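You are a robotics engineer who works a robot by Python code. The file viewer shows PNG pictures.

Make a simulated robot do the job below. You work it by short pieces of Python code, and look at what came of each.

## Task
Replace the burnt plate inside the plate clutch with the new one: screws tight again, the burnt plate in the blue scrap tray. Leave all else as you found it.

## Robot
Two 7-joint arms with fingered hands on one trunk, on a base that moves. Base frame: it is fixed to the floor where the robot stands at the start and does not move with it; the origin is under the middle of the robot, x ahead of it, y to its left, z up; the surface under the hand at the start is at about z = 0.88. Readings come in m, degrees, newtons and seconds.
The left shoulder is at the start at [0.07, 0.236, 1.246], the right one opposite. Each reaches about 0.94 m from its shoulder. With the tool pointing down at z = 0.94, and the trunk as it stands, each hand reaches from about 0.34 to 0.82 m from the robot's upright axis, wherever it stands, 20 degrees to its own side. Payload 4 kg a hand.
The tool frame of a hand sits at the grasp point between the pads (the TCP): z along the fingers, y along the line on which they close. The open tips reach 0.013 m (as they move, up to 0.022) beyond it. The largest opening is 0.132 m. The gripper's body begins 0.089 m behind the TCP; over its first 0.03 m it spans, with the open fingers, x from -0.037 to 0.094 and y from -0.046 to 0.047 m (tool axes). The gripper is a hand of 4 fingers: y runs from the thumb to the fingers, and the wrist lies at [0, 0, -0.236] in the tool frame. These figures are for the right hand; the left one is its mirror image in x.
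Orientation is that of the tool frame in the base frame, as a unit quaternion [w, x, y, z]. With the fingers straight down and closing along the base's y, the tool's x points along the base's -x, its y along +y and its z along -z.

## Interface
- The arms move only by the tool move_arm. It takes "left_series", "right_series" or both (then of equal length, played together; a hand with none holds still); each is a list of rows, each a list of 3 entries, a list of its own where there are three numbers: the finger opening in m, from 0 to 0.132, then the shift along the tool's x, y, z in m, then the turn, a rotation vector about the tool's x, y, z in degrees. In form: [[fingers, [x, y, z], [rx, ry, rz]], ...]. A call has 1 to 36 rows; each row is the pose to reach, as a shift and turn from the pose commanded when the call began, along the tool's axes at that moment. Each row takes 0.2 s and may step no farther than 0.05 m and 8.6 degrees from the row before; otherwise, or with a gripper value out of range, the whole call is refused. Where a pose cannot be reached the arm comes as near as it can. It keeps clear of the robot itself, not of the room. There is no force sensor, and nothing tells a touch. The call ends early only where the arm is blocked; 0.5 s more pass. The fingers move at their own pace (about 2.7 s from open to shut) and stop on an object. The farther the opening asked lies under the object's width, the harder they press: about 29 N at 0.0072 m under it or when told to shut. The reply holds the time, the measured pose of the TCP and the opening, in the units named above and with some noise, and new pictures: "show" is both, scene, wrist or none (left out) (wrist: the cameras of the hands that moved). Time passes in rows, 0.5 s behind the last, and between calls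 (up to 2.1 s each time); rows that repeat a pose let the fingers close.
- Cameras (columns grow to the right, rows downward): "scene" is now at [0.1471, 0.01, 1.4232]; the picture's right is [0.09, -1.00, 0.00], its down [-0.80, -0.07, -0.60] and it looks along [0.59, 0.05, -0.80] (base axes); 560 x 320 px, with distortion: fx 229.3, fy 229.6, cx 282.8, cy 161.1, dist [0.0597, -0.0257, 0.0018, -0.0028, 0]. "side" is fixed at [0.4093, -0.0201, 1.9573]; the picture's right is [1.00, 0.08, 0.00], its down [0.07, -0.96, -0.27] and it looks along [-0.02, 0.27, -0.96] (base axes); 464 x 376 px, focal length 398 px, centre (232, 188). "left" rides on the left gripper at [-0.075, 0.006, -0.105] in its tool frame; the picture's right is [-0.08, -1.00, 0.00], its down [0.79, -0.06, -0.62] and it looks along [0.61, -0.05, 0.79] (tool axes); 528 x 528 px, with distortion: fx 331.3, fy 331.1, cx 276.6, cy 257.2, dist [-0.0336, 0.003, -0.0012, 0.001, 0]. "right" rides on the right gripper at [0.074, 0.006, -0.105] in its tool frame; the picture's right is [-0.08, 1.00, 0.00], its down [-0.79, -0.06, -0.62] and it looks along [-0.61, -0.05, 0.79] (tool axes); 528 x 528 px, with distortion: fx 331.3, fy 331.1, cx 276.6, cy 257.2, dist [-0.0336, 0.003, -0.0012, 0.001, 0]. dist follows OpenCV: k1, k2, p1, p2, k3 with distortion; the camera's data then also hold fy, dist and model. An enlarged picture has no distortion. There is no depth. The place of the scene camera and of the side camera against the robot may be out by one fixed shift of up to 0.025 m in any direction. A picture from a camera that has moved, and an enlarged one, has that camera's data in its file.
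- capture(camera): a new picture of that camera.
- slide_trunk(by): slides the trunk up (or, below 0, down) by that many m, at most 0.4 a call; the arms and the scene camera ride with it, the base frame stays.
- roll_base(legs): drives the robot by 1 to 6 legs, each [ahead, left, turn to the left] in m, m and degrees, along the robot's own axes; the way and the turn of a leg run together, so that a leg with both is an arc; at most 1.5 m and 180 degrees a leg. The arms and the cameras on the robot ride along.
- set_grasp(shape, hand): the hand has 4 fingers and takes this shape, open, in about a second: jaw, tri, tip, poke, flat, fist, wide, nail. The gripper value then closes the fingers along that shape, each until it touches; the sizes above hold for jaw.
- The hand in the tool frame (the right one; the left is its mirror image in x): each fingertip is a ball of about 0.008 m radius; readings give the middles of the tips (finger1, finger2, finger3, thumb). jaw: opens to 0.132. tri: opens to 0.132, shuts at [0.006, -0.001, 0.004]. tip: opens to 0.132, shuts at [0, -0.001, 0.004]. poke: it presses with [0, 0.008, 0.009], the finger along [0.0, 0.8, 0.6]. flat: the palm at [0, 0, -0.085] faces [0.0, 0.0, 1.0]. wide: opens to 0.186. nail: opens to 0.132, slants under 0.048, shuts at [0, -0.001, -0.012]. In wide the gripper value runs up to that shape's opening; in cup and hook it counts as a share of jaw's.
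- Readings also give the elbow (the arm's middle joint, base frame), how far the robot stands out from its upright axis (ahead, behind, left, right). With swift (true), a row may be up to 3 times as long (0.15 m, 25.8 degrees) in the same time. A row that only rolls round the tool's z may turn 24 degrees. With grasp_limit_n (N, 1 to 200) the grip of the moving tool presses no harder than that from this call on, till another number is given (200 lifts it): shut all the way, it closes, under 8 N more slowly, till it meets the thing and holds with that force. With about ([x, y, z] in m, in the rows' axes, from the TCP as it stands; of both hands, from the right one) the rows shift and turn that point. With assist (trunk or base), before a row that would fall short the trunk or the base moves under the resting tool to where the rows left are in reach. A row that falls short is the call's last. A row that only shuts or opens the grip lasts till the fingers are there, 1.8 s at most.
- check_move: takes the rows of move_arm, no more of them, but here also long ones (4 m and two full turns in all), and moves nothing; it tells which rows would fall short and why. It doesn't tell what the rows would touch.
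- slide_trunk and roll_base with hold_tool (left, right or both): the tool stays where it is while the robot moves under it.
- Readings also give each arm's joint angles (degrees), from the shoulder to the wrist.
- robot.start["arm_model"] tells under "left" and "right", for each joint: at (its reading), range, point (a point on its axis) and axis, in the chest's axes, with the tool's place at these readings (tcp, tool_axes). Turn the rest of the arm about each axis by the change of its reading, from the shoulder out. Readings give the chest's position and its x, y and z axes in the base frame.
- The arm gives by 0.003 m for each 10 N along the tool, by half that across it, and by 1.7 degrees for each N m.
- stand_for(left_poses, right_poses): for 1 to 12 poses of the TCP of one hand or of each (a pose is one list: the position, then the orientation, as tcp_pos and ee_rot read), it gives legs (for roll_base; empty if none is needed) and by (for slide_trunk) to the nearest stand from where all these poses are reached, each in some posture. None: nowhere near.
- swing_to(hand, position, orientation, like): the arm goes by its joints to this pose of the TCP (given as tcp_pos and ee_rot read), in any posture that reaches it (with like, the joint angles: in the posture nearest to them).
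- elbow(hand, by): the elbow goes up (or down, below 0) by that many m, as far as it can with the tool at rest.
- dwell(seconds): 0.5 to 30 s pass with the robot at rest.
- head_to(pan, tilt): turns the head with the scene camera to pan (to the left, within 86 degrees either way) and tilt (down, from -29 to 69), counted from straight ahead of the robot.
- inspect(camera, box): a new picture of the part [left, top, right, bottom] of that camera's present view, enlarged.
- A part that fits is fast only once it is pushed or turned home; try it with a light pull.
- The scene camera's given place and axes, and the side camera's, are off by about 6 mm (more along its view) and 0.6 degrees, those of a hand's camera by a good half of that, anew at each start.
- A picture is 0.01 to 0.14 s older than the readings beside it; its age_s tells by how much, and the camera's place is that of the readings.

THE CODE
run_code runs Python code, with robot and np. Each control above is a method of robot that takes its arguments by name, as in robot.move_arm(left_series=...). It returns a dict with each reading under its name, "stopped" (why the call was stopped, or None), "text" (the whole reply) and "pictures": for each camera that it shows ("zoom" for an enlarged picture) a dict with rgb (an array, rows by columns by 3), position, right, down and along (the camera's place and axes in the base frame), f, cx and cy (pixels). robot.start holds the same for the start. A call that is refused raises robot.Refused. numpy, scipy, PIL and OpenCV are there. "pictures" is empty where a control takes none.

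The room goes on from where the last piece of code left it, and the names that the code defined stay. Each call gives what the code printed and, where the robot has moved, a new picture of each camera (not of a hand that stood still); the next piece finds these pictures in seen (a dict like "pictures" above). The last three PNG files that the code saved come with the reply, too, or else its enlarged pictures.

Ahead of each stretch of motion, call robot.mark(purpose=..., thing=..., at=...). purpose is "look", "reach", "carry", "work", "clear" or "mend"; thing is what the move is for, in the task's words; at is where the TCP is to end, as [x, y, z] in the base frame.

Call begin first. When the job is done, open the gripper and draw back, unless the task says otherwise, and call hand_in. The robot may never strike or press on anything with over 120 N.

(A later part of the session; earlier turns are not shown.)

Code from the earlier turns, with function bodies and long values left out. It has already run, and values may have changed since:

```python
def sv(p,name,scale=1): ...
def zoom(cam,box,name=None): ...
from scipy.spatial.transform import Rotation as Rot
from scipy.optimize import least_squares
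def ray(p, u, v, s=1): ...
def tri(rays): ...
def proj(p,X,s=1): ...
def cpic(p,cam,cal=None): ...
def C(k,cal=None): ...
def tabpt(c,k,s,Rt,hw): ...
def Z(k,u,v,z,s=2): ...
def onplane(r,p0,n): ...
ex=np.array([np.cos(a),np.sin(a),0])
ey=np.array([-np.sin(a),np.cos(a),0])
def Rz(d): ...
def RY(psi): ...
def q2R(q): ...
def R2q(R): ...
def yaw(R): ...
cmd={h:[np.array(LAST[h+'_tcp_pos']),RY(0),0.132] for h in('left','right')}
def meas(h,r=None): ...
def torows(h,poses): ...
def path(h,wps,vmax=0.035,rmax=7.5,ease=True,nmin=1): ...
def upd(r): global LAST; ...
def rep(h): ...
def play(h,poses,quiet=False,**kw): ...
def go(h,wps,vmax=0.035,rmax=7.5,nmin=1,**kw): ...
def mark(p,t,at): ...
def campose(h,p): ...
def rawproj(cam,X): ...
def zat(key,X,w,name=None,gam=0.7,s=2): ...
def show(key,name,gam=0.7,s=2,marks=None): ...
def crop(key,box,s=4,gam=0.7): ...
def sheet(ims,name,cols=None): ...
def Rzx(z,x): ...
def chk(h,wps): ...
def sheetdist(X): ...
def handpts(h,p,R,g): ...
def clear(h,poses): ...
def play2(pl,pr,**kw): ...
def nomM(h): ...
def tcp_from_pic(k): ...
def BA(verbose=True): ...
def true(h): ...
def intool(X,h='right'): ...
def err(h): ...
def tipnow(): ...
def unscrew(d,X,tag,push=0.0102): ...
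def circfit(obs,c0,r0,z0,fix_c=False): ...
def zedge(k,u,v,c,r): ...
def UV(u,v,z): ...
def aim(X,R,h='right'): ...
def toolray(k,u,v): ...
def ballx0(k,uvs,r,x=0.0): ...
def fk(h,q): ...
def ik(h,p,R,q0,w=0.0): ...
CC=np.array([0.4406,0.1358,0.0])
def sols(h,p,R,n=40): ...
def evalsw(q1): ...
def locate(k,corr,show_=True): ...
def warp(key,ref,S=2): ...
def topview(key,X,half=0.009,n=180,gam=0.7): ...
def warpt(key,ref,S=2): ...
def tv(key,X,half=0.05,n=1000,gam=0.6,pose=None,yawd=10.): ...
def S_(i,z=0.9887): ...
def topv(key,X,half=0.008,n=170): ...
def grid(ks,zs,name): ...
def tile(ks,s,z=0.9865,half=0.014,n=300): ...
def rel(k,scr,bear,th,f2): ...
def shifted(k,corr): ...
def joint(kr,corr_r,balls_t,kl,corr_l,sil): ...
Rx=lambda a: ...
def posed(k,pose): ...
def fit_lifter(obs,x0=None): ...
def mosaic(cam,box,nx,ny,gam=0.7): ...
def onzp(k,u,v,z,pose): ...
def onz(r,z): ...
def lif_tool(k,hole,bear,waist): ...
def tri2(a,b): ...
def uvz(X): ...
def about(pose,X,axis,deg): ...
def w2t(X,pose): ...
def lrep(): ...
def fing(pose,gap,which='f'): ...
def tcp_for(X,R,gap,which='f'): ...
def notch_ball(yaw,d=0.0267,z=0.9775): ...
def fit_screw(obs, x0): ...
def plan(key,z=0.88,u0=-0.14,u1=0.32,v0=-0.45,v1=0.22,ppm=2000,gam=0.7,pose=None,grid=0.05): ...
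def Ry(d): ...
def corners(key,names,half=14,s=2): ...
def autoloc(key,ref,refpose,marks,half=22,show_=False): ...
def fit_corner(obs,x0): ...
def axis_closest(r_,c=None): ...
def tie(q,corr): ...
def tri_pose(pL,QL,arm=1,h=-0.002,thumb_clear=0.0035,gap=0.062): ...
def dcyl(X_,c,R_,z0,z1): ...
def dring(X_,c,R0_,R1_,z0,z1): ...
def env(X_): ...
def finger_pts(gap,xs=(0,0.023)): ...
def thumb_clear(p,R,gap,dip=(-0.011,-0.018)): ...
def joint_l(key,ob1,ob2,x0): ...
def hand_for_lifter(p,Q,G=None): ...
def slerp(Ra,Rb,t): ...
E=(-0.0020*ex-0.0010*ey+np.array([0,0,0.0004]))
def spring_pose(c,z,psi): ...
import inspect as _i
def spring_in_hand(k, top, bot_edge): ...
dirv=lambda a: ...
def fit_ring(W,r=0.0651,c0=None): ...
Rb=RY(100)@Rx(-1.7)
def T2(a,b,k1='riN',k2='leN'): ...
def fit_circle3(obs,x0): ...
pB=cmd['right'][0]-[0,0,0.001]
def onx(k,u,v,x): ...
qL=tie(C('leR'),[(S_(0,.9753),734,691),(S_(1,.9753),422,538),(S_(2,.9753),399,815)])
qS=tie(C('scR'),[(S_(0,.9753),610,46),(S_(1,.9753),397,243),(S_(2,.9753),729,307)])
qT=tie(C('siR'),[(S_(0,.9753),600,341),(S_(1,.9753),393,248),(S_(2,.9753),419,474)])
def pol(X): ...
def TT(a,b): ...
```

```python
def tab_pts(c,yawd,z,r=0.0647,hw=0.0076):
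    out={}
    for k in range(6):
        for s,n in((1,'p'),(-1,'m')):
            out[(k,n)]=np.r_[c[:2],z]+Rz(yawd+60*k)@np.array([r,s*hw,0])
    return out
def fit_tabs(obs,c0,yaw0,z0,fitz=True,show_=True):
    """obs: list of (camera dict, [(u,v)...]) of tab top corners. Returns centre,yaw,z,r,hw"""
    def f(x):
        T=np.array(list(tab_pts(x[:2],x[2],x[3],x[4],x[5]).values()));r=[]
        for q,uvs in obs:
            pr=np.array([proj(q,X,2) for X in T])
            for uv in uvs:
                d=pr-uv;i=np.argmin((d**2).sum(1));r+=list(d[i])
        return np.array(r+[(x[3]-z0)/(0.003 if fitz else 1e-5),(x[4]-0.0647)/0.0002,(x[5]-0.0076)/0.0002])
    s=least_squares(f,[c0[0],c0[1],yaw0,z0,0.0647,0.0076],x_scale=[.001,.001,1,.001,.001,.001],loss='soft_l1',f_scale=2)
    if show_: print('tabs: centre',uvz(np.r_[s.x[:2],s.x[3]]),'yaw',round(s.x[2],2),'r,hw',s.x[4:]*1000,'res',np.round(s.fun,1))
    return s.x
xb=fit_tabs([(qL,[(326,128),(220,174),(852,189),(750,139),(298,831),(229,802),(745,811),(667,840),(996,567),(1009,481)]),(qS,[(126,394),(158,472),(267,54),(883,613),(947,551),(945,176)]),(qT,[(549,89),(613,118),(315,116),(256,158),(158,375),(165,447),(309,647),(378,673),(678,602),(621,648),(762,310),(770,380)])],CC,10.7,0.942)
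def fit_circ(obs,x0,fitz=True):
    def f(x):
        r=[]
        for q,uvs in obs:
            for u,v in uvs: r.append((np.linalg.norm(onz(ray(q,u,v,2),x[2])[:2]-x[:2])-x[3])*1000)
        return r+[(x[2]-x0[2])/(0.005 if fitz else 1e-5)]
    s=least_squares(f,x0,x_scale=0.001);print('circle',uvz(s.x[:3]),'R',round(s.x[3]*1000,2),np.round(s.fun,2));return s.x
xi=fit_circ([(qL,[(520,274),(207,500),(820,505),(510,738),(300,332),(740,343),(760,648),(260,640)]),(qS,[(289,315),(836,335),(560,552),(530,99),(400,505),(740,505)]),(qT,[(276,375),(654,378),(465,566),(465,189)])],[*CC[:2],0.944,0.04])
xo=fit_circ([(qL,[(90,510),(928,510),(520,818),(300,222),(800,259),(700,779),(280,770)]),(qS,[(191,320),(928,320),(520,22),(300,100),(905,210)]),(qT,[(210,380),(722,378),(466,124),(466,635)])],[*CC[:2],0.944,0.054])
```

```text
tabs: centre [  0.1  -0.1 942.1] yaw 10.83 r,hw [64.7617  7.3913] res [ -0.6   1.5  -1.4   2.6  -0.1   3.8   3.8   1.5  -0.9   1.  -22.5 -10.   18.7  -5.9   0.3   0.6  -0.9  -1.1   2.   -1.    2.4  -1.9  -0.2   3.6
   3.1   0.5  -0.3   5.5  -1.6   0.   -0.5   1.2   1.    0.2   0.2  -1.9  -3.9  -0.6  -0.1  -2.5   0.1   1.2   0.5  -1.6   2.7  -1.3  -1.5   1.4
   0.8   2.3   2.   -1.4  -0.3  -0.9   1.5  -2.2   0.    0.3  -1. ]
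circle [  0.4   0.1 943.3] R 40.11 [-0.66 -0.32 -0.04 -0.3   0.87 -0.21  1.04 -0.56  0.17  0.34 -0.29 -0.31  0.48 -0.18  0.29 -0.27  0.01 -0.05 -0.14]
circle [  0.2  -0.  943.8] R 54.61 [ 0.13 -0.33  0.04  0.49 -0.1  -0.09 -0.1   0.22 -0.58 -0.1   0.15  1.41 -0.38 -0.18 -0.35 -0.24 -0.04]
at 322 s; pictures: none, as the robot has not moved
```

```python
BURNT=(xb[:2].copy(),xb[2],0.942)
def tab_grip(c,axis_az,zball,pitch=-0.5):
    """axis_az: base azimuth of the tab that the two fingers straddle"""
    R=RY(axis_az-90-4.6)@Rx(pitch)
    return np.array([c[0],c[1],zball])-R@np.array([0.0057,-0.0007,0.0045]),R
pg,Rg=tab_grip(BURNT[0],BURNT[1]+180,0.9430);pg=pg-E
play('right',[(pB+[0,0,0.008],Rb,0.04),(pB+[0,0,0.025],Rb,0.045),(pB+[0,0,0.045],Rb,0.05)],quiet=True)
mark('reach','burnt plate',pg)
r=robot.set_grasp(shape='tri',hand='right');cmd['right'][2]=0.132;upd(r)
wps=[(UV(0.13,-0.17,1.0),Rg,0.132),(pg+0.03*ex-0.03*ey+[0,0,0.06],Rg,0.132),(pg+[0,0,0.045],Rg,0.132),(pg+[0,0,0.02],Rg,0.132)]
chk('right',wps+[(pg,Rg,0.132)])
go('right',wps,0.042)
zat('riS',UV(0,0,0.95),440,'a.png')
zat('leS',UV(0,0,0.955),130,'b.png')
```

```text
every row is in reach
right fingertips at the last pose, as now bent (base frame): [[0.368, 0.112, 0.943], [0.367, 0.135, 0.942], [0.338, 0.155, 0.958], [0.513, 0.151, 0.943]]
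right t 328.2 pos [0.4393 0.1433 0.9688] yaw 96.2 err mm [-1.9709  0.6113  1.6941] rot err [-0.21 -0.11 -0.07] gap 0.1316 stopped None
   tips [[0.0232, 0.0753, 0.0047], [0.0006, 0.0746, 0.0046], [-0.0232, 0.1005, -0.0102], [-0.0002, -0.0764, 0.0025]] j [113.4, 9.8, -111.4, 105.0, -67.4, 18.2, 16.2] chest [0.0029, 0.0027, 1.2449]
at 328 s; pictures: scene, right, side, a.png, b.png
```

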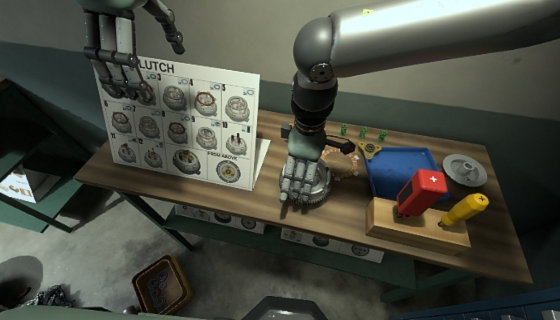

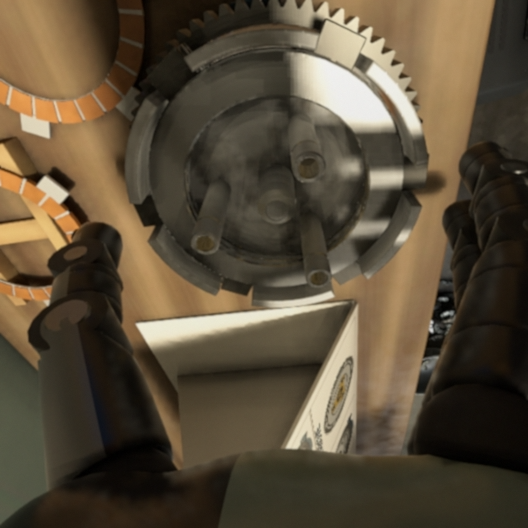

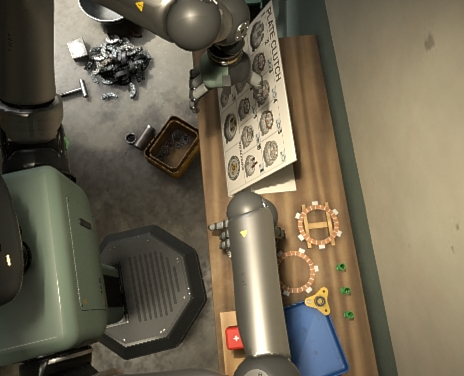

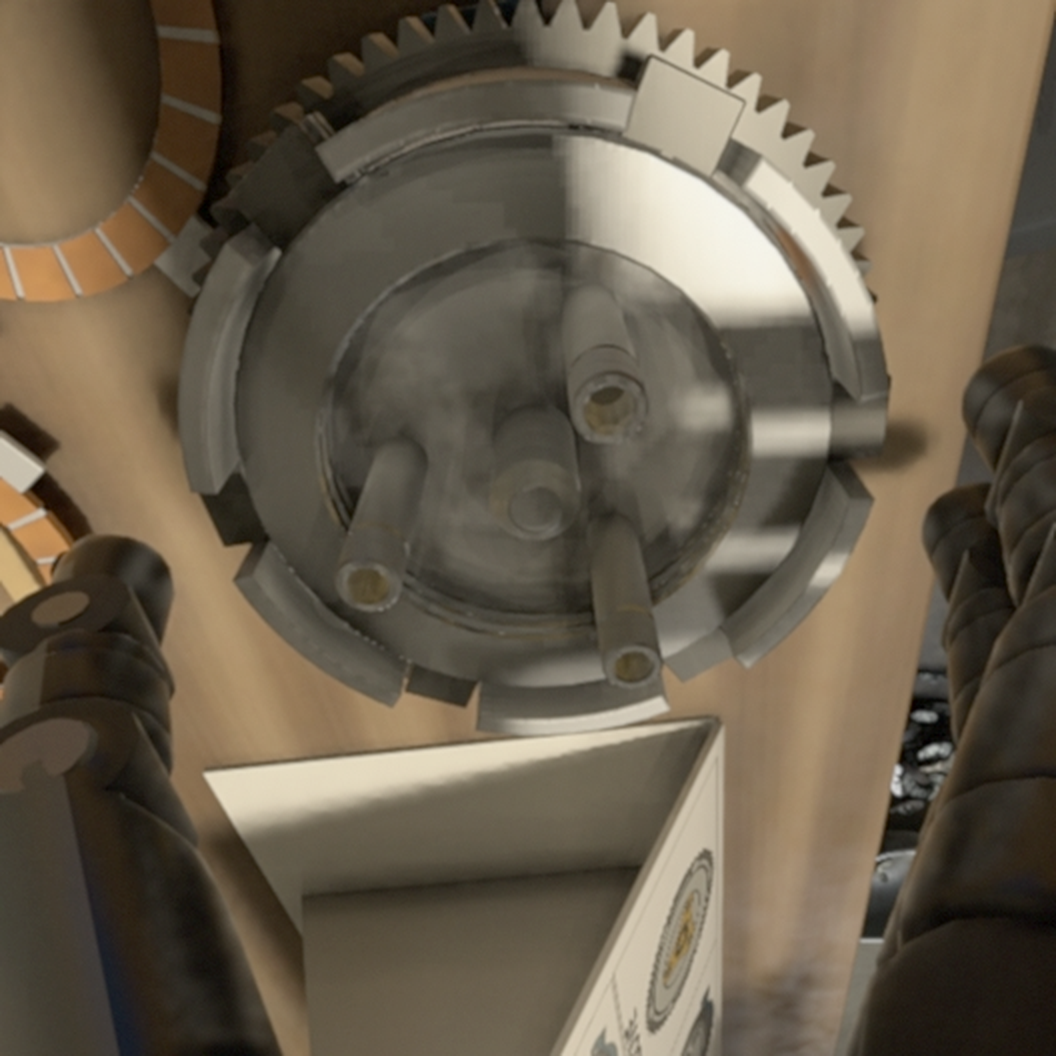

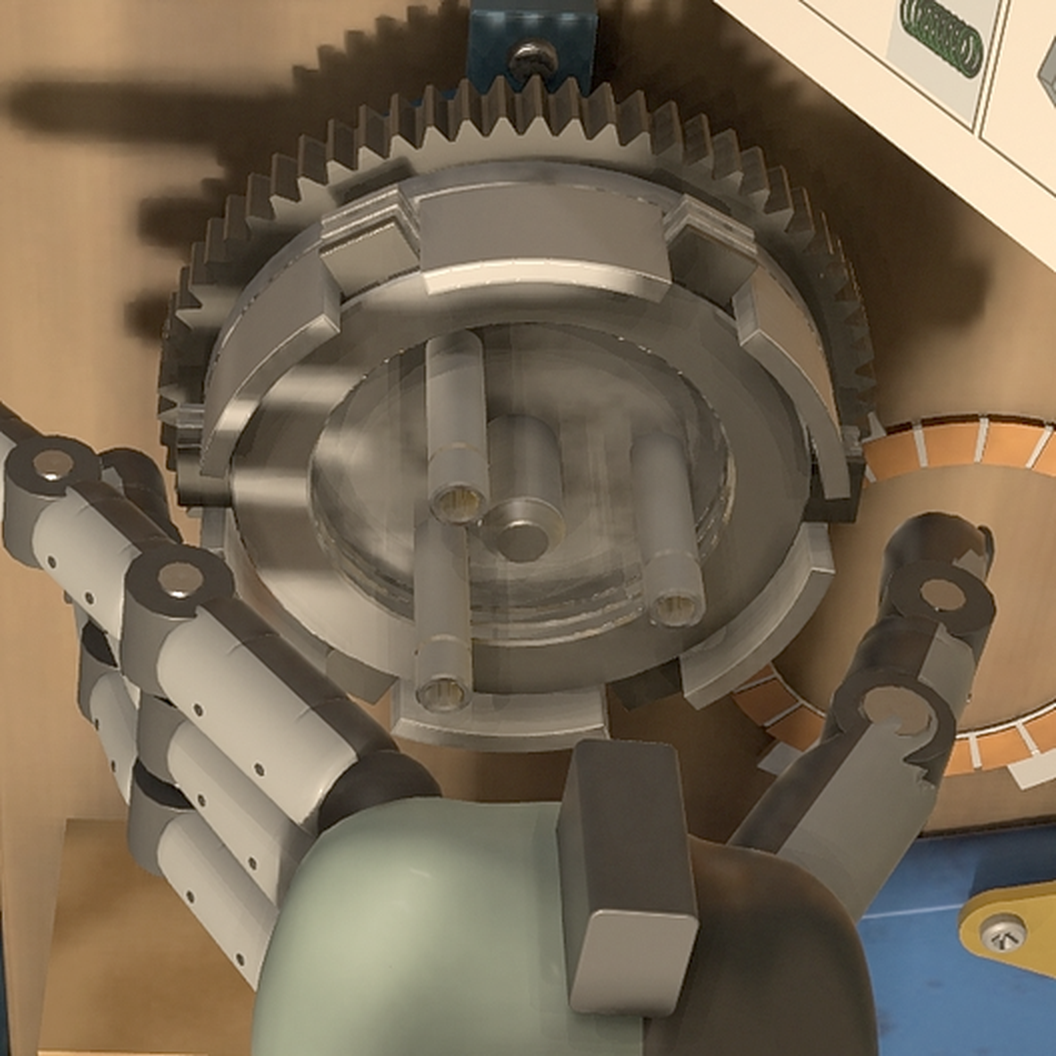

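```python
TB=tab_pts(BURNT[0],BURNT[1],0.942,0.0648,0.0074)
tp=locate('riS',[(S_(2,0.9753),610,408),(S_(0,0.9753),369,586),(S_(1,0.9753),631,665),(TB[(4,'m')],746,100),(TB[(4,'p')],651,55),(TB[(0,'p')],225,546),(TB[(3,'m')],884,449),(TB[(2,'m')],683,681),(TB[(1,'p')],467,708)])
print('true-cmd',(tp[0]-cmd['right'][0])*1000, yaw(tp[1]))
print('thumb DIP',onx('riS',62,606,0.0108),'PIP',onx('riS',45,745,0.012))
print('thumb ball',ballx0('riS',[(173,580),(115,534),(150,545)],0.0093)*1000)
print('finger ball',ballx0('riS',[(922,535),(965,485),(937,498)],0.0082)*1000, ballx0('riS',[(962,405),(1025,346),(980,367)],0.0082,0.023)*1000)
for k in [(0,'m'),(0,'p'),(3,'m'),(3,'p')]: print(k,w2t(TB[k],tp)*1000)
```

```text
locate: shift mm [ 1.053  -1.1975 -0.6832] yaw -0.23 res [ 1.   2.7 -0.  -0.6  2.5  0.9 -1.9 -1.   0.5 -1.8 -0.1 -0.5 -2.8  2.2  1.4 -1.  -0.5 -1.7]
true-cmd [-1.661  -0.5587  0.9826] 96.12492380672727
thumb DIP [ 10.8    -69.5207 -17.1253] PIP [ 12.     -56.2198 -46.4226]
thumb ball [-75.1187   3.3087]
finger ball [73.0774  4.0899] [73.2914  2.7993]
(0, 'm') [  8.5221 -65.9184  25.3819]
(0, 'p') [ -6.228  -64.7042  25.4009]
(3, 'm') [ 4.4058 64.4515 26.7773]
(3, 'p') [19.1559 63.2373 26.7584]
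at 328 s; pictures: none, as the robot has not moved
```

```python
pg=cmd['right'][0]+Rg@np.array([0.0002,-0.0004,0.0])+[0,0,-0.0215]
play('right',[(pg+[0,0,dz],Rg,0.132) for dz in (0.015,0.008,0.003,0)])
zat('riT',UV(0,0,0.95),480,'a.png')
zat('leT',UV(0,0,0.955),130,'b.png')
zat('scT',UV(-0.06,0,0.95),45,'c.png')
```

```text
right t 329.5 pos [0.441  0.1406 0.9469] yaw 96.2 err mm [-0.6903 -1.9332  1.2976] rot err [-0.21 -0.11 -0.07] gap 0.1316 stopped None
   tips [[0.0232, 0.0753, 0.0047], [0.0006, 0.0746, 0.0046], [-0.0232, 0.1005, -0.0102], [-0.0002, -0.0764, 0.0025]] j [111.2, 9.6, -112.8, 104.6, -66.3, 15.8, 15.8] chest [0.0029, 0.0028, 1.2449]
at 329 s; pictures: scene, right, side, a.png, b.png, c.png
```

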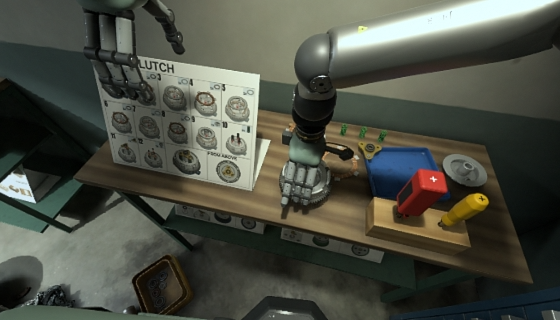

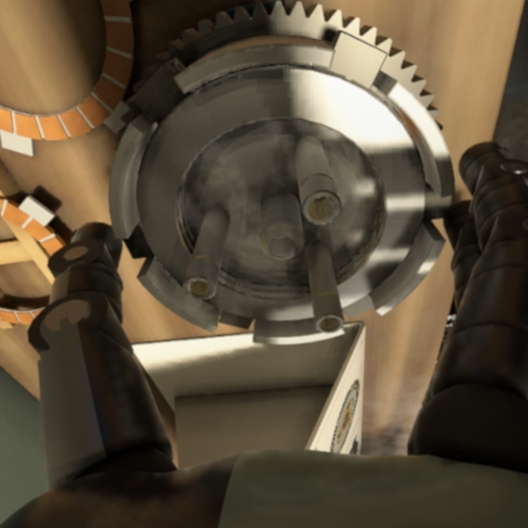

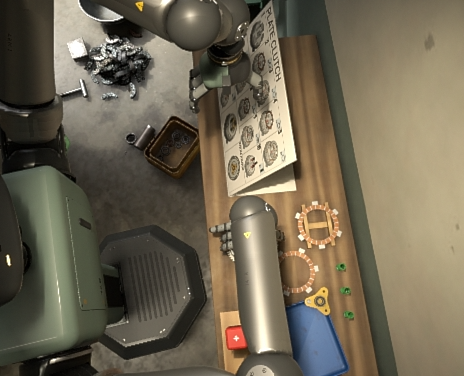

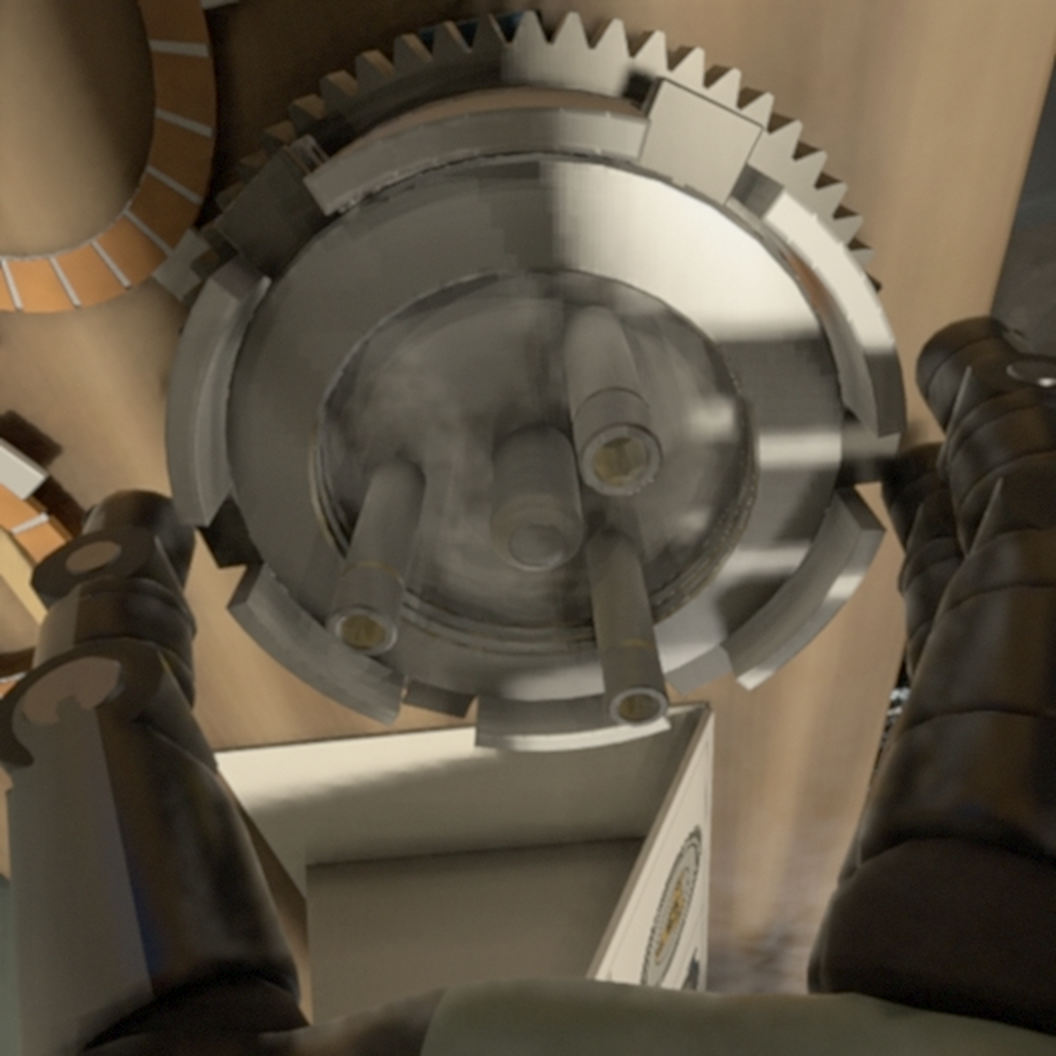

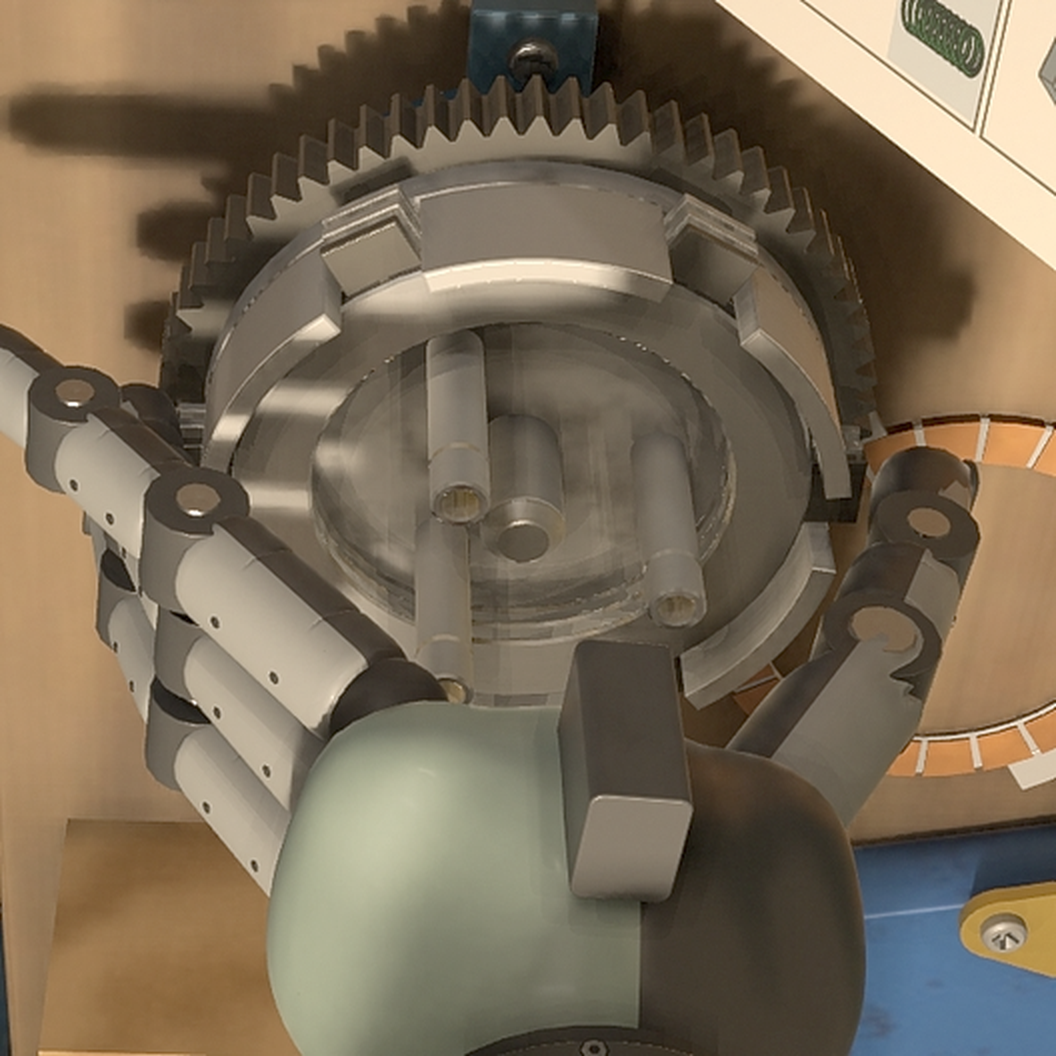

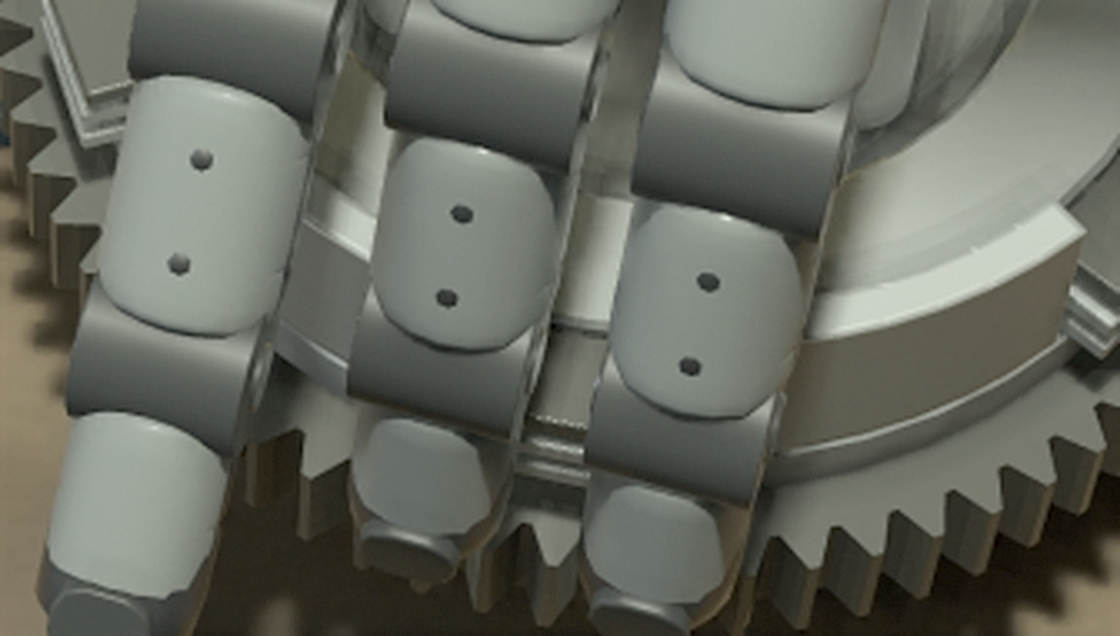

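```python
tp=locate('riT',[(S_(2,0.9753),620,459),(S_(0,0.9753),363,631),(S_(1,0.9753),638,707),(TB[(4,'m')],762,126),(TB[(4,'p')],662,79),(TB[(0,'p')],221,568),(TB[(3,'m')],882,481),(TB[(2,'m')],683,695),(TB[(1,'p')],465,716)])
print('true-cmd',(tp[0]-cmd['right'][0])*1000, yaw(tp[1]))
for k in [(0,'m'),(0,'p'),(3,'m'),(3,'p')]: print(k,w2t(TB[k],tp)*1000)
```

```text
locate: shift mm [ 1.0319 -0.1964 -0.8198] yaw -0.11 res [-0.5  4.1 -0.4 -0.4 -1.5 -1.3 -1.8  1.2  1.1  0.6 -0.9 -1.5  6.6 -2.8 -1.5 -2.7 -1.  -0.2]
true-cmd [-0.5293 -2.8687  1.062 ] 96.19876746543741
(0, 'm') [  5.9795 -64.3901   4.1713]
(0, 'p') [ -8.7722 -63.1949   4.1858]
(3, 'm') [ 1.6949 65.978   5.1672]
(3, 'p') [16.4465 64.7827  5.1527]
at 329 s; pictures: none, as the robot has not moved
```

```python
pg=cmd['right'][0]+Rg@np.array([-0.0021,0.0011,0.0])
play('right',[(pg,Rg,0.132),(pg,Rg,0.126),(pg,Rg,0.120),(pg,Rg,0.120)],grasp_limit_n=6)
GRIP_B=(pg.copy(),Rg.copy())
mark('carry','burnt plate',pg+[0,0,0.014])
play('right',[(pg+[0,0,dz],Rg,0.120) for dz in (0.003,0.008,0.013,0.017)])
zat('riU',UV(0,0,0.96),480,'a.png')
zat('leU',UV(0,0,0.955),130,'b.png')
zat('scU',UV(-0.02,0,0.95),75,'c.png')
```

```text
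right t 331.6 pos [0.4394 0.1441 0.946 ] yaw 96.1 err mm [-0.9689 -0.4015  0.388 ] rot err [-0.13 -0.18 -0.15] gap 0.1288 stopped None
   tips [[0.0234, 0.0698, 0.0057], [0.0002, 0.0698, 0.0059], [-0.0226, 0.0793, 0.0025], [-0.0008, -0.0718, 0.004]] j [111.1, 9.2, -112.6, 104.5, -66.4, 15.7, 16.3] chest [0.003, 0.0028, 1.245]
right t 332.8 pos [0.4389 0.1434 0.9633] yaw 96.2 err mm [-1.4689 -1.1015  0.688 ] rot err [-0.21 -0.11 -0.07] gap 0.1268 stopped None
   tips [[0.0227, 0.0661, 0.0076], [0.0, 0.0664, 0.0071], [-0.0226, 0.0771, 0.0043], [-0.0001, -0.0681, 0.0044]] j [112.6, 9.7, -111.4, 104.9, -67.5, 17.4, 16.2] chest [0.0033, 0.003, 1.2449]
at 333 s; pictures: scene, right, side, a.png, b.png, c.png
```

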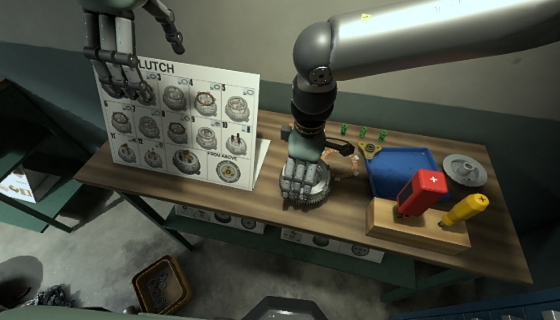

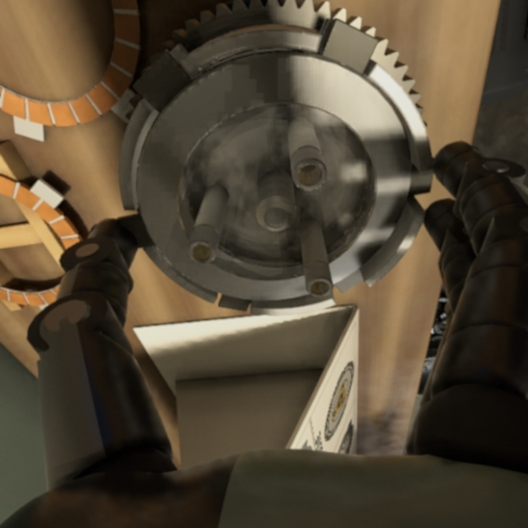

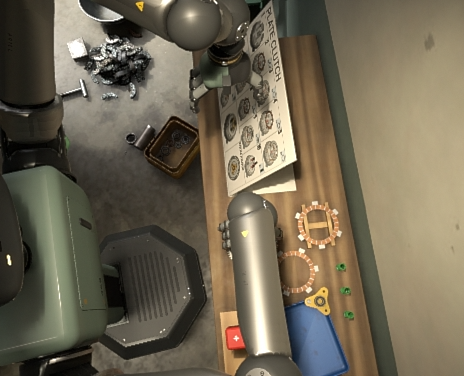

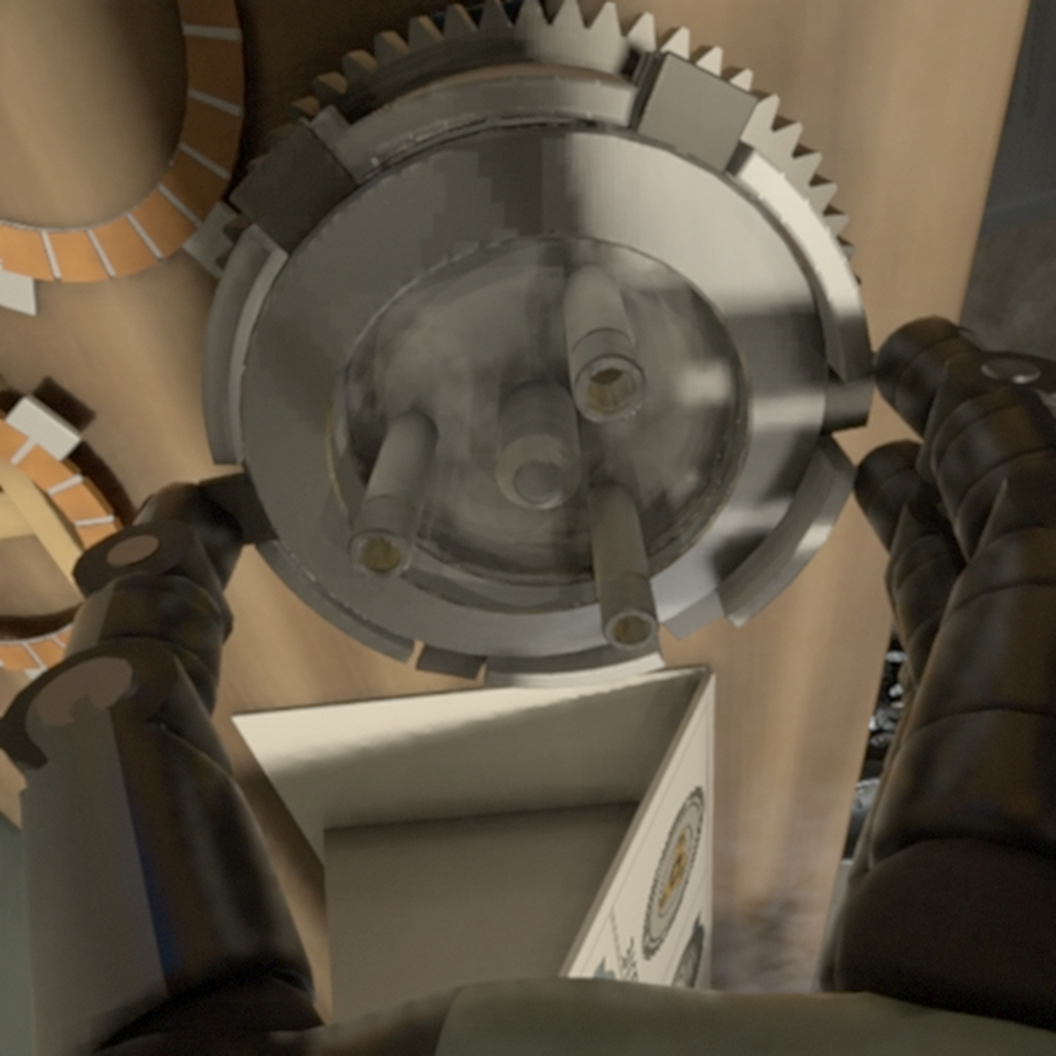

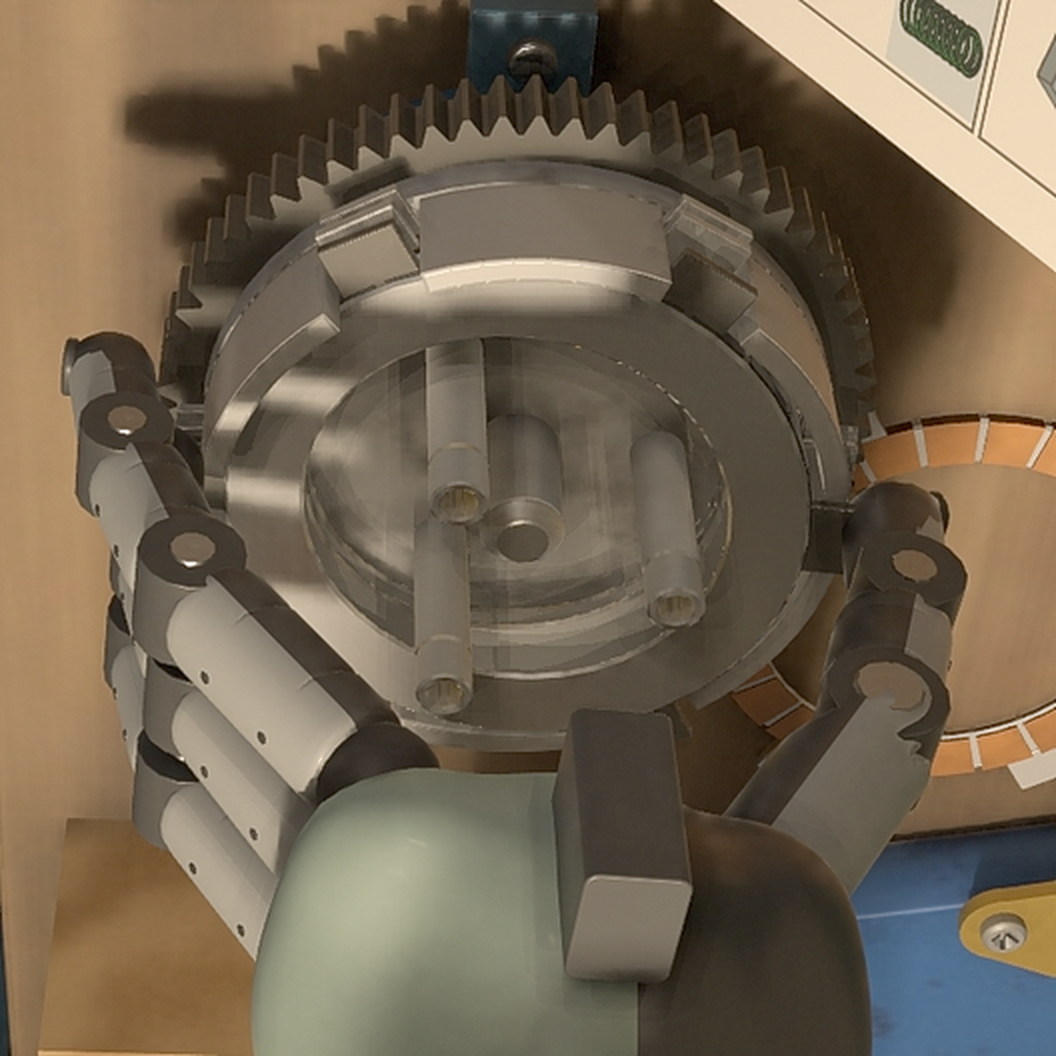

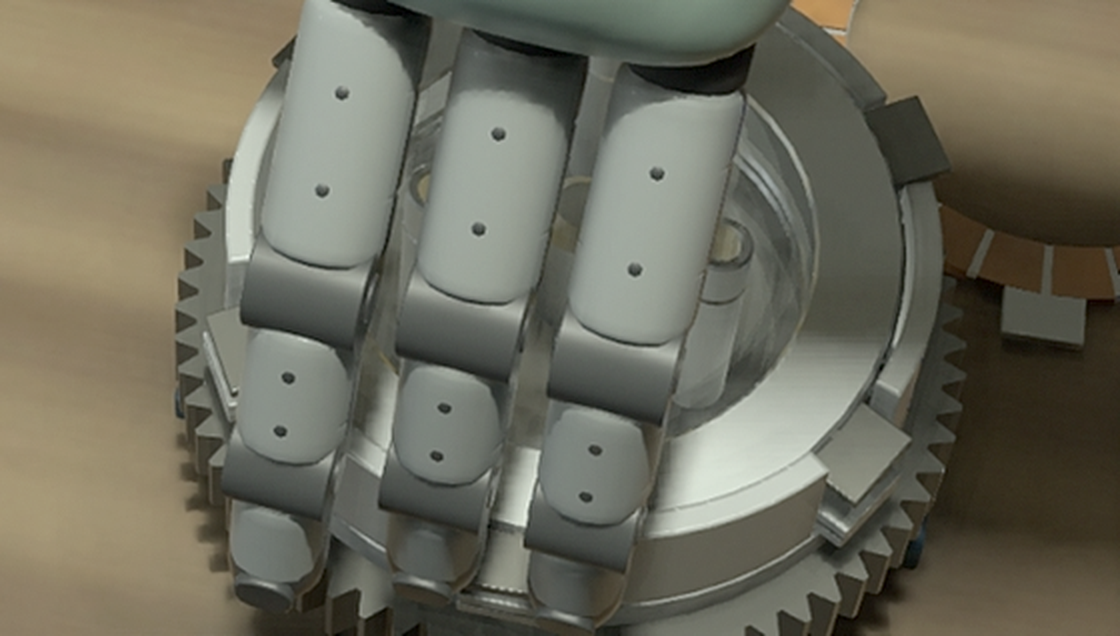

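```python
tp=locate('riU',[(S_(2,0.9753),608,386),(S_(0,0.9753),380,551),(S_(1,0.9753),629,628)])
qR=posed('riU',tp)
print('true-cmd',(tp[0]-cmd['right'][0])*1000)
qL=tie(C('leU'),[(S_(0,.9753),676,606),(S_(1,.9753),459,502),(S_(2,.9753),443,693)])
def tab3d(x,r=0.0648,hw=0.0074):
    Q=Rot.from_rotvec([x[3],x[4],0],degrees=True).as_matrix()@Rz(x[5])
    return {k:x[:3]+Q@v for k,v in tab_pts(np.zeros(2),0,0,r,hw).items()},Q
def fit_plate(obs,x0,show_=True):
    def f(x):
        T=np.array(list(tab3d(x)[0].values()));r=[]
        for q,uvs in obs:
            pr=np.array([proj(q,X,2) for X in T])
            for uv in uvs:
                d=pr-uv;i=np.argmin((d**2).sum(1));r+=list(d[i])
        return np.array(r)
    s=least_squares(f,x0,x_scale=[.001]*3+[1]*3,loss='soft_l1',f_scale=2)
    if show_: print('plate: centre',uvz(s.x[:3]),'tilt',np.round(s.x[3:5],2),'yaw',round(s.x[5],2),'res',np.round(s.fun,1))
    return s.x
x=fit_plate([(qR,[(667,53),(759,99),(303,124),(231,199),(867,425),(417,669),(476,677),(679,637)]),(qL,[(390,219),(319,252),(756,296),(688,256)])],np.r_[CC[:2],0.949,1,-5,10.8])
T,Q=tab3d(x)
for k in [(0,'m'),(0,'p'),(3,'m'),(3,'p')]: print(k,w2t(T[k],tp)*1000,pol(T[k]))
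print('thumb ball',ballx0('riU',[(243,535),(180,483),(150,497)],0.0093)*1000,'DIP',onx('riU',134,549,0.0108))
print('finger ball',ballx0('riU',[(855,485),(900,441),(868,452)],0.0082)*1000, ballx0('riU',[(874,372),(935,316),(890,335)],0.0082,0.023)*1000,'DIP',onx('riU',1010,372,0.0325))
print('open DIP',onx('riT',1035,375,0.0325))
```

```text
locate: shift mm [ 1.3315 -1.1215  0.549 ] yaw -0.08 res [ 0.6  1.1 -1.4  0.1  0.8 -1.6]
true-cmd [-1.4653 -1.6302 -0.1519]
tie mm [ 1.12 -0.17] [-0.9  1.3  0.4 -0.3  0.5 -1. ]
plate: centre [ -1.4   0.5 949.4] tilt [-1.81 -7.39] yaw 10.21 res [ 4.2 -1.3 -0.3 -1.3 -3.  -1.8 -0.2 -0.6 -0.3  0.1 -0.5  2.5 -1.   3.7  1.3  2.8  0.8  0.1 -2.1 -4.8  0.6 -3.   0.  -6.2]
(0, 'm') [  9.4401 -64.1955   4.1708] [ 63.2 354.2 957.7]
(0, 'p') [ -5.305  -63.2184   4.9879] [ 63.5   7.6 956.9]
(3, 'm') [ 4.1234 64.9298 21.8787] [ 66.1 173.5 941.2]
(3, 'p') [18.8685 63.9527 21.0616] [ 66.1 186.3 942. ]
thumb ball [-69.0731   4.7992] DIP [ 10.8    -65.8642 -16.0673]
finger ball [66.4769  5.7801] [64.9464  4.8374] DIP [ 32.5     62.6239 -19.2713]
open DIP [ 32.5     66.6347 -20.9394]
at 333 s; pictures: none, as the robot has not moved
```

```python
mark('mend','burnt plate',pg)
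play('right',[(pg+[0,0,0.013],Rg,0.122),(pg+[0,0,0.008],Rg,0.125),(pg+[0,0,0.004],Rg,0.129),(pg+[0,0,0.004],Rg,0.132)])
r=robot.set_grasp(shape='tip',hand='right');cmd['right'][2]=0.132;upd(r);rep('right')
zat('riV',UV(0,0,0.95),480,'a.png')
zat('leV',UV(0,0,0.955),130,'b.png')
```

```text
right t 334.8 pos [0.4378 0.1435 0.9507] yaw 96.2 err mm [-2.5689 -1.0015  1.088 ] rot err [-0.21 -0.11 -0.07] gap 0.1319 stopped None
   tips [[0.0232, 0.0714, 0.0059], [-0.0002, 0.0715, 0.0058], [-0.0226, 0.0921, -0.0036], [0.0001, -0.0736, 0.0035]] j [111.2, 9.4, -112.1, 104.7, -66.9, 16.0, 16.2] chest [0.0028, 0.0028, 1.2449]
right t 335.7 pos [0.438  0.1435 0.9508] yaw 96.2 err mm [-2.3689 -1.0015  1.188 ] rot err [-0.21 -0.11 -0.07] gap 0.132 stopped None
   tips [[0.0229, 0.0979, -0.0083], [-0.0005, 0.0727, 0.0048], [-0.0226, 0.1011, -0.0114], [0.0002, -0.0761, 0.0037]] j [111.2, 9.4, -112.1, 104.7, -66.9, 16.0, 16.2] chest [0.0029, 0.0028, 1.2449]
at 336 s; pictures: scene, right, side, a.png, b.png
```

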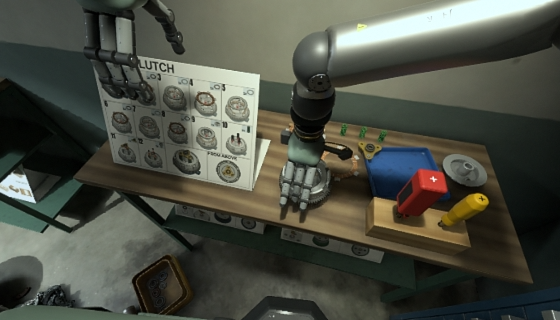

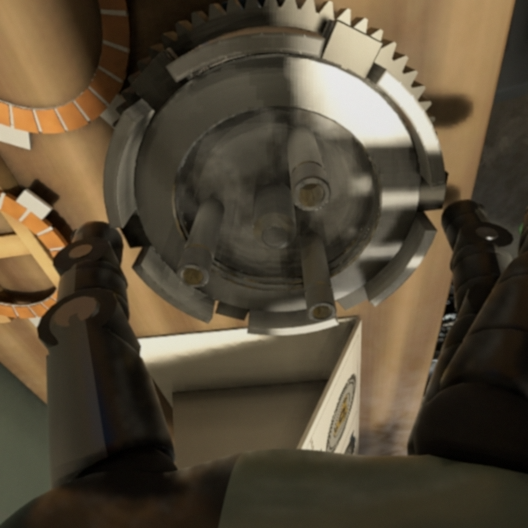

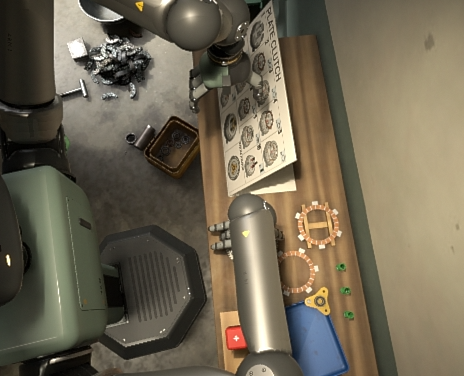

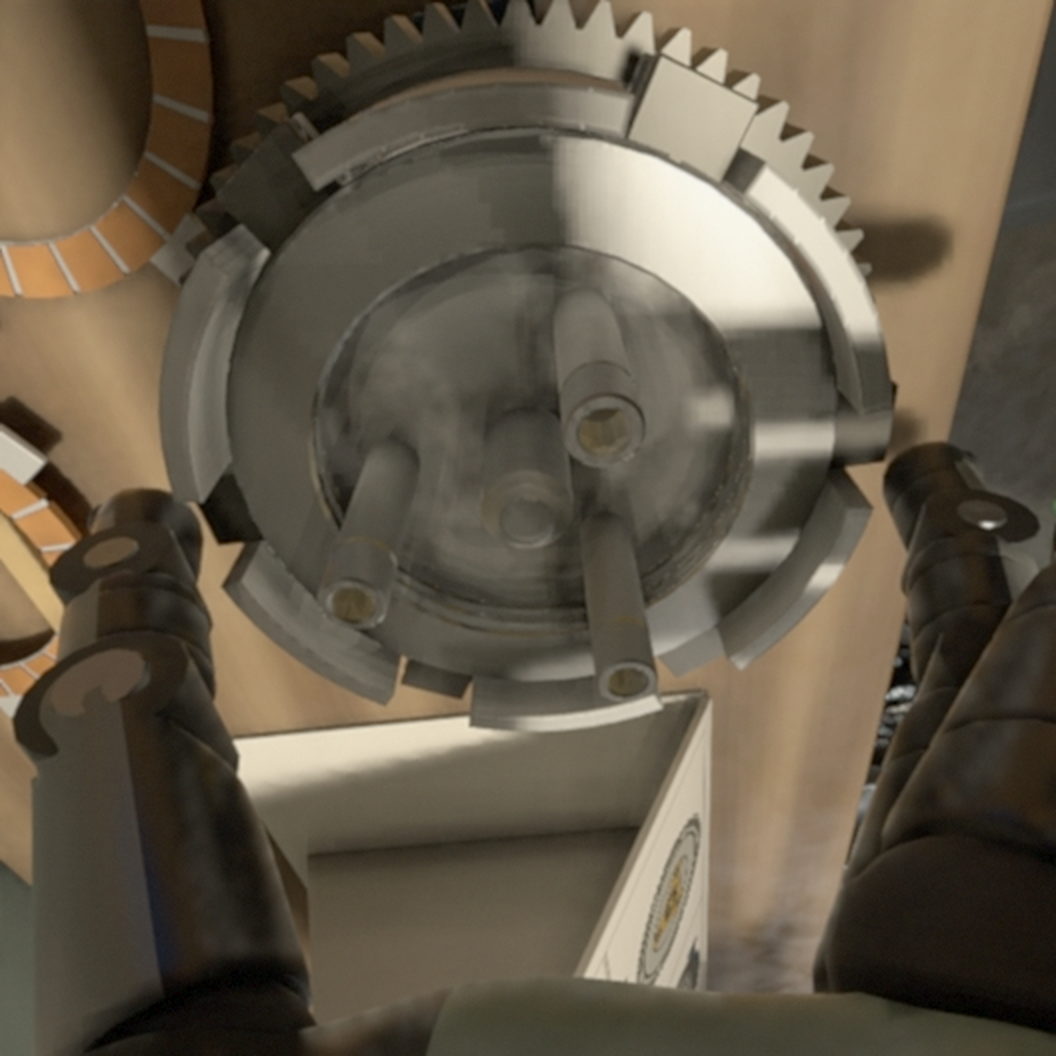

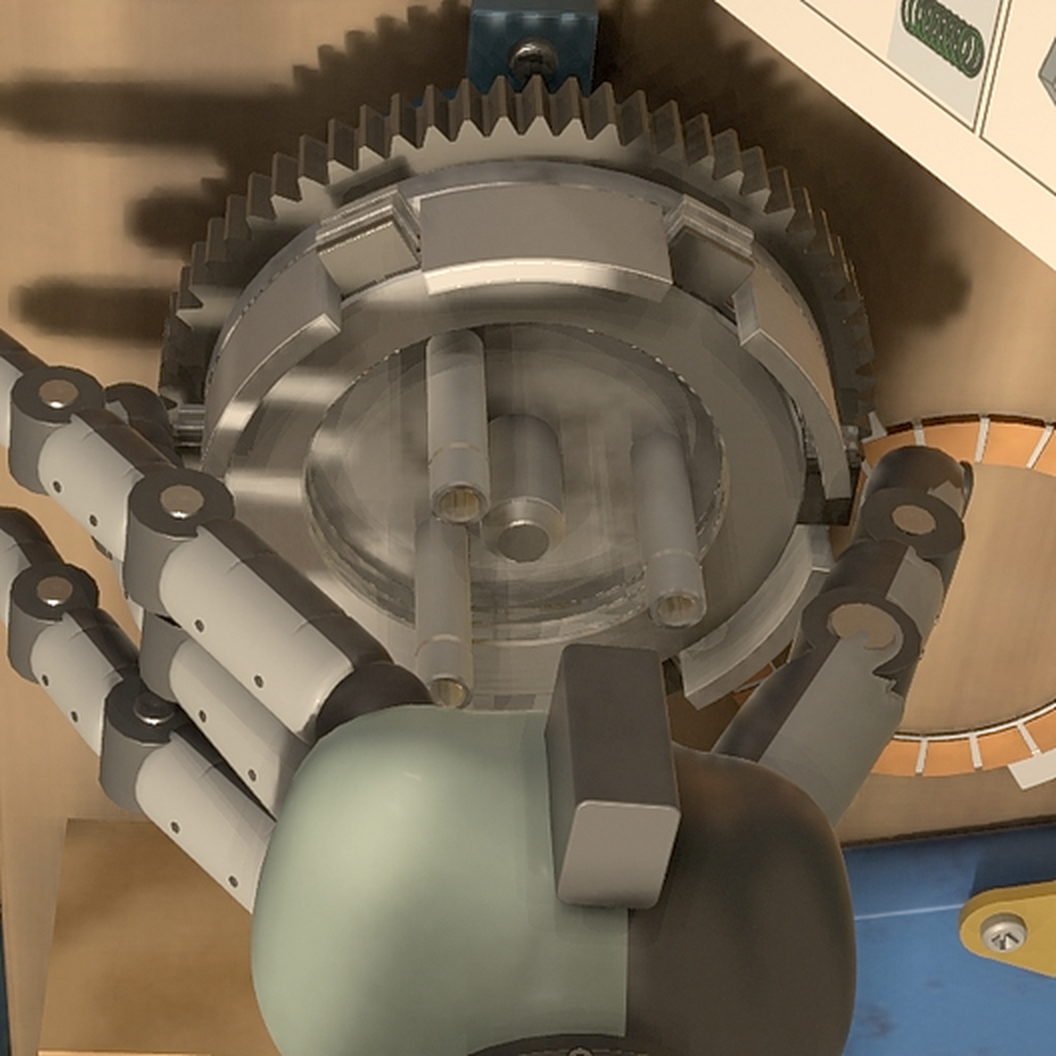

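```python
tp=locate('riV',[(S_(2,0.9753),605,428),(S_(0,0.9753),355,604),(S_(1,0.9753),628,680)])
qR=posed('riV',tp)
print('true-cmd',(tp[0]-cmd['right'][0])*1000)
qL=tie(C('leV'),[(S_(0,.9753),676,606),(S_(1,.9753),459,502),(S_(2,.9753),443,693)])
x=fit_plate([(qR,[(661,54),(758,100),(219,542),(886,460),(403,684),(461,697),(676,675),(297,128)]),(qL,[(392,222),(318,253),(849,524),(750,264),(681,229)])],np.r_[CC[:2],0.942,0,0,10.8])
T,Q=tab3d(x)
for k in [(0,'m'),(0,'p'),(3,'m'),(3,'p')]: print(k,w2t(T[k],tp)*1000,pol(T[k]))
print('thumb ball',ballx0('riV',[(202,535),(145,488),(185,503)],0.0093)*1000)
print('finger ball',ballx0('riV',[(884,487),(930,442),(897,454)],0.0082)*1000,'DIP',onx('riV',983,516,0.0095))
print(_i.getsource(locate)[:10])
```

```text
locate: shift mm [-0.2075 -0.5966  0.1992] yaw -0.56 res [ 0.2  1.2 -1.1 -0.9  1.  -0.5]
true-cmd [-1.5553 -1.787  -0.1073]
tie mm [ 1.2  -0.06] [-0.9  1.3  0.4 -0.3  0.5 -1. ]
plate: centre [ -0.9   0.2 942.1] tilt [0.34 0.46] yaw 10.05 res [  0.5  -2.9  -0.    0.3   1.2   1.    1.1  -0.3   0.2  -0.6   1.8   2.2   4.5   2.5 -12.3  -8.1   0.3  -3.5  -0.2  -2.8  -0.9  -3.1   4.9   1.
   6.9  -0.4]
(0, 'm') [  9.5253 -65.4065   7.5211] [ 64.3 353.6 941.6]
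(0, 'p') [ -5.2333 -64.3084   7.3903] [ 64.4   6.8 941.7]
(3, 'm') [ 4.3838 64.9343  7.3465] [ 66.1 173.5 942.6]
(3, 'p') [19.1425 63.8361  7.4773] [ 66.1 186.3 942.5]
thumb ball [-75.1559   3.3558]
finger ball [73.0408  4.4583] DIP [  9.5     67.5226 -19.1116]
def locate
at 336 s; pictures: none, as the robot has not moved
```

```python
cB=x[:3].copy();yB=x[5]
Rt=RY(yB+90)@Rx(-0.5)
pt=cB-Rt@np.array([0,-0.0005,0.0046])
Qc=cmd['right'][1]@tp[1].T
pg=cmd['right'][0]+(pt-tp[0]);Rg=Rz(yaw(cmd['right'][1])-yaw(tp[1]))@Rt
print((pt-tp[0])*1000,yaw(Rg))
mark('reach','burnt plate',pg)
pm=(cmd['right'][0]+pg)/2;pm[2]=cmd['right'][0][2]
play('right',[(pm,slerp(cmd['right'][1],Rg,0.5) if False else RY((yaw(Rg)+yaw(cmd['right'][1]))/2)@Rx(-0.5),0.132),(pg+[0,0,0.002],Rg,0.132),(pg,Rg,0.132)])
zat('riW',UV(0,0,0.95),480,'a.png')
```

```text
[ 0.438  -6.9961 -2.8161] 100.48537537305572
right t 336.6 pos [0.4382 0.1377 0.9465] yaw 100.5 err mm [-2.6069  0.1946 -0.296 ] rot err [-0.36  0.04 -0.02] gap 0.132 stopped None
   tips [[0.0229, 0.101, -0.0119], [-0.0005, 0.0727, 0.0048], [-0.0229, 0.102, -0.0123], [0.0002, -0.0761, 0.0037]] j [111.4, 10.0, -112.8, 105.4, -66.4, 15.8, 12.1] chest [0.0029, 0.0028, 1.2449]
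at 337 s; pictures: scene, right, side, a.png
```

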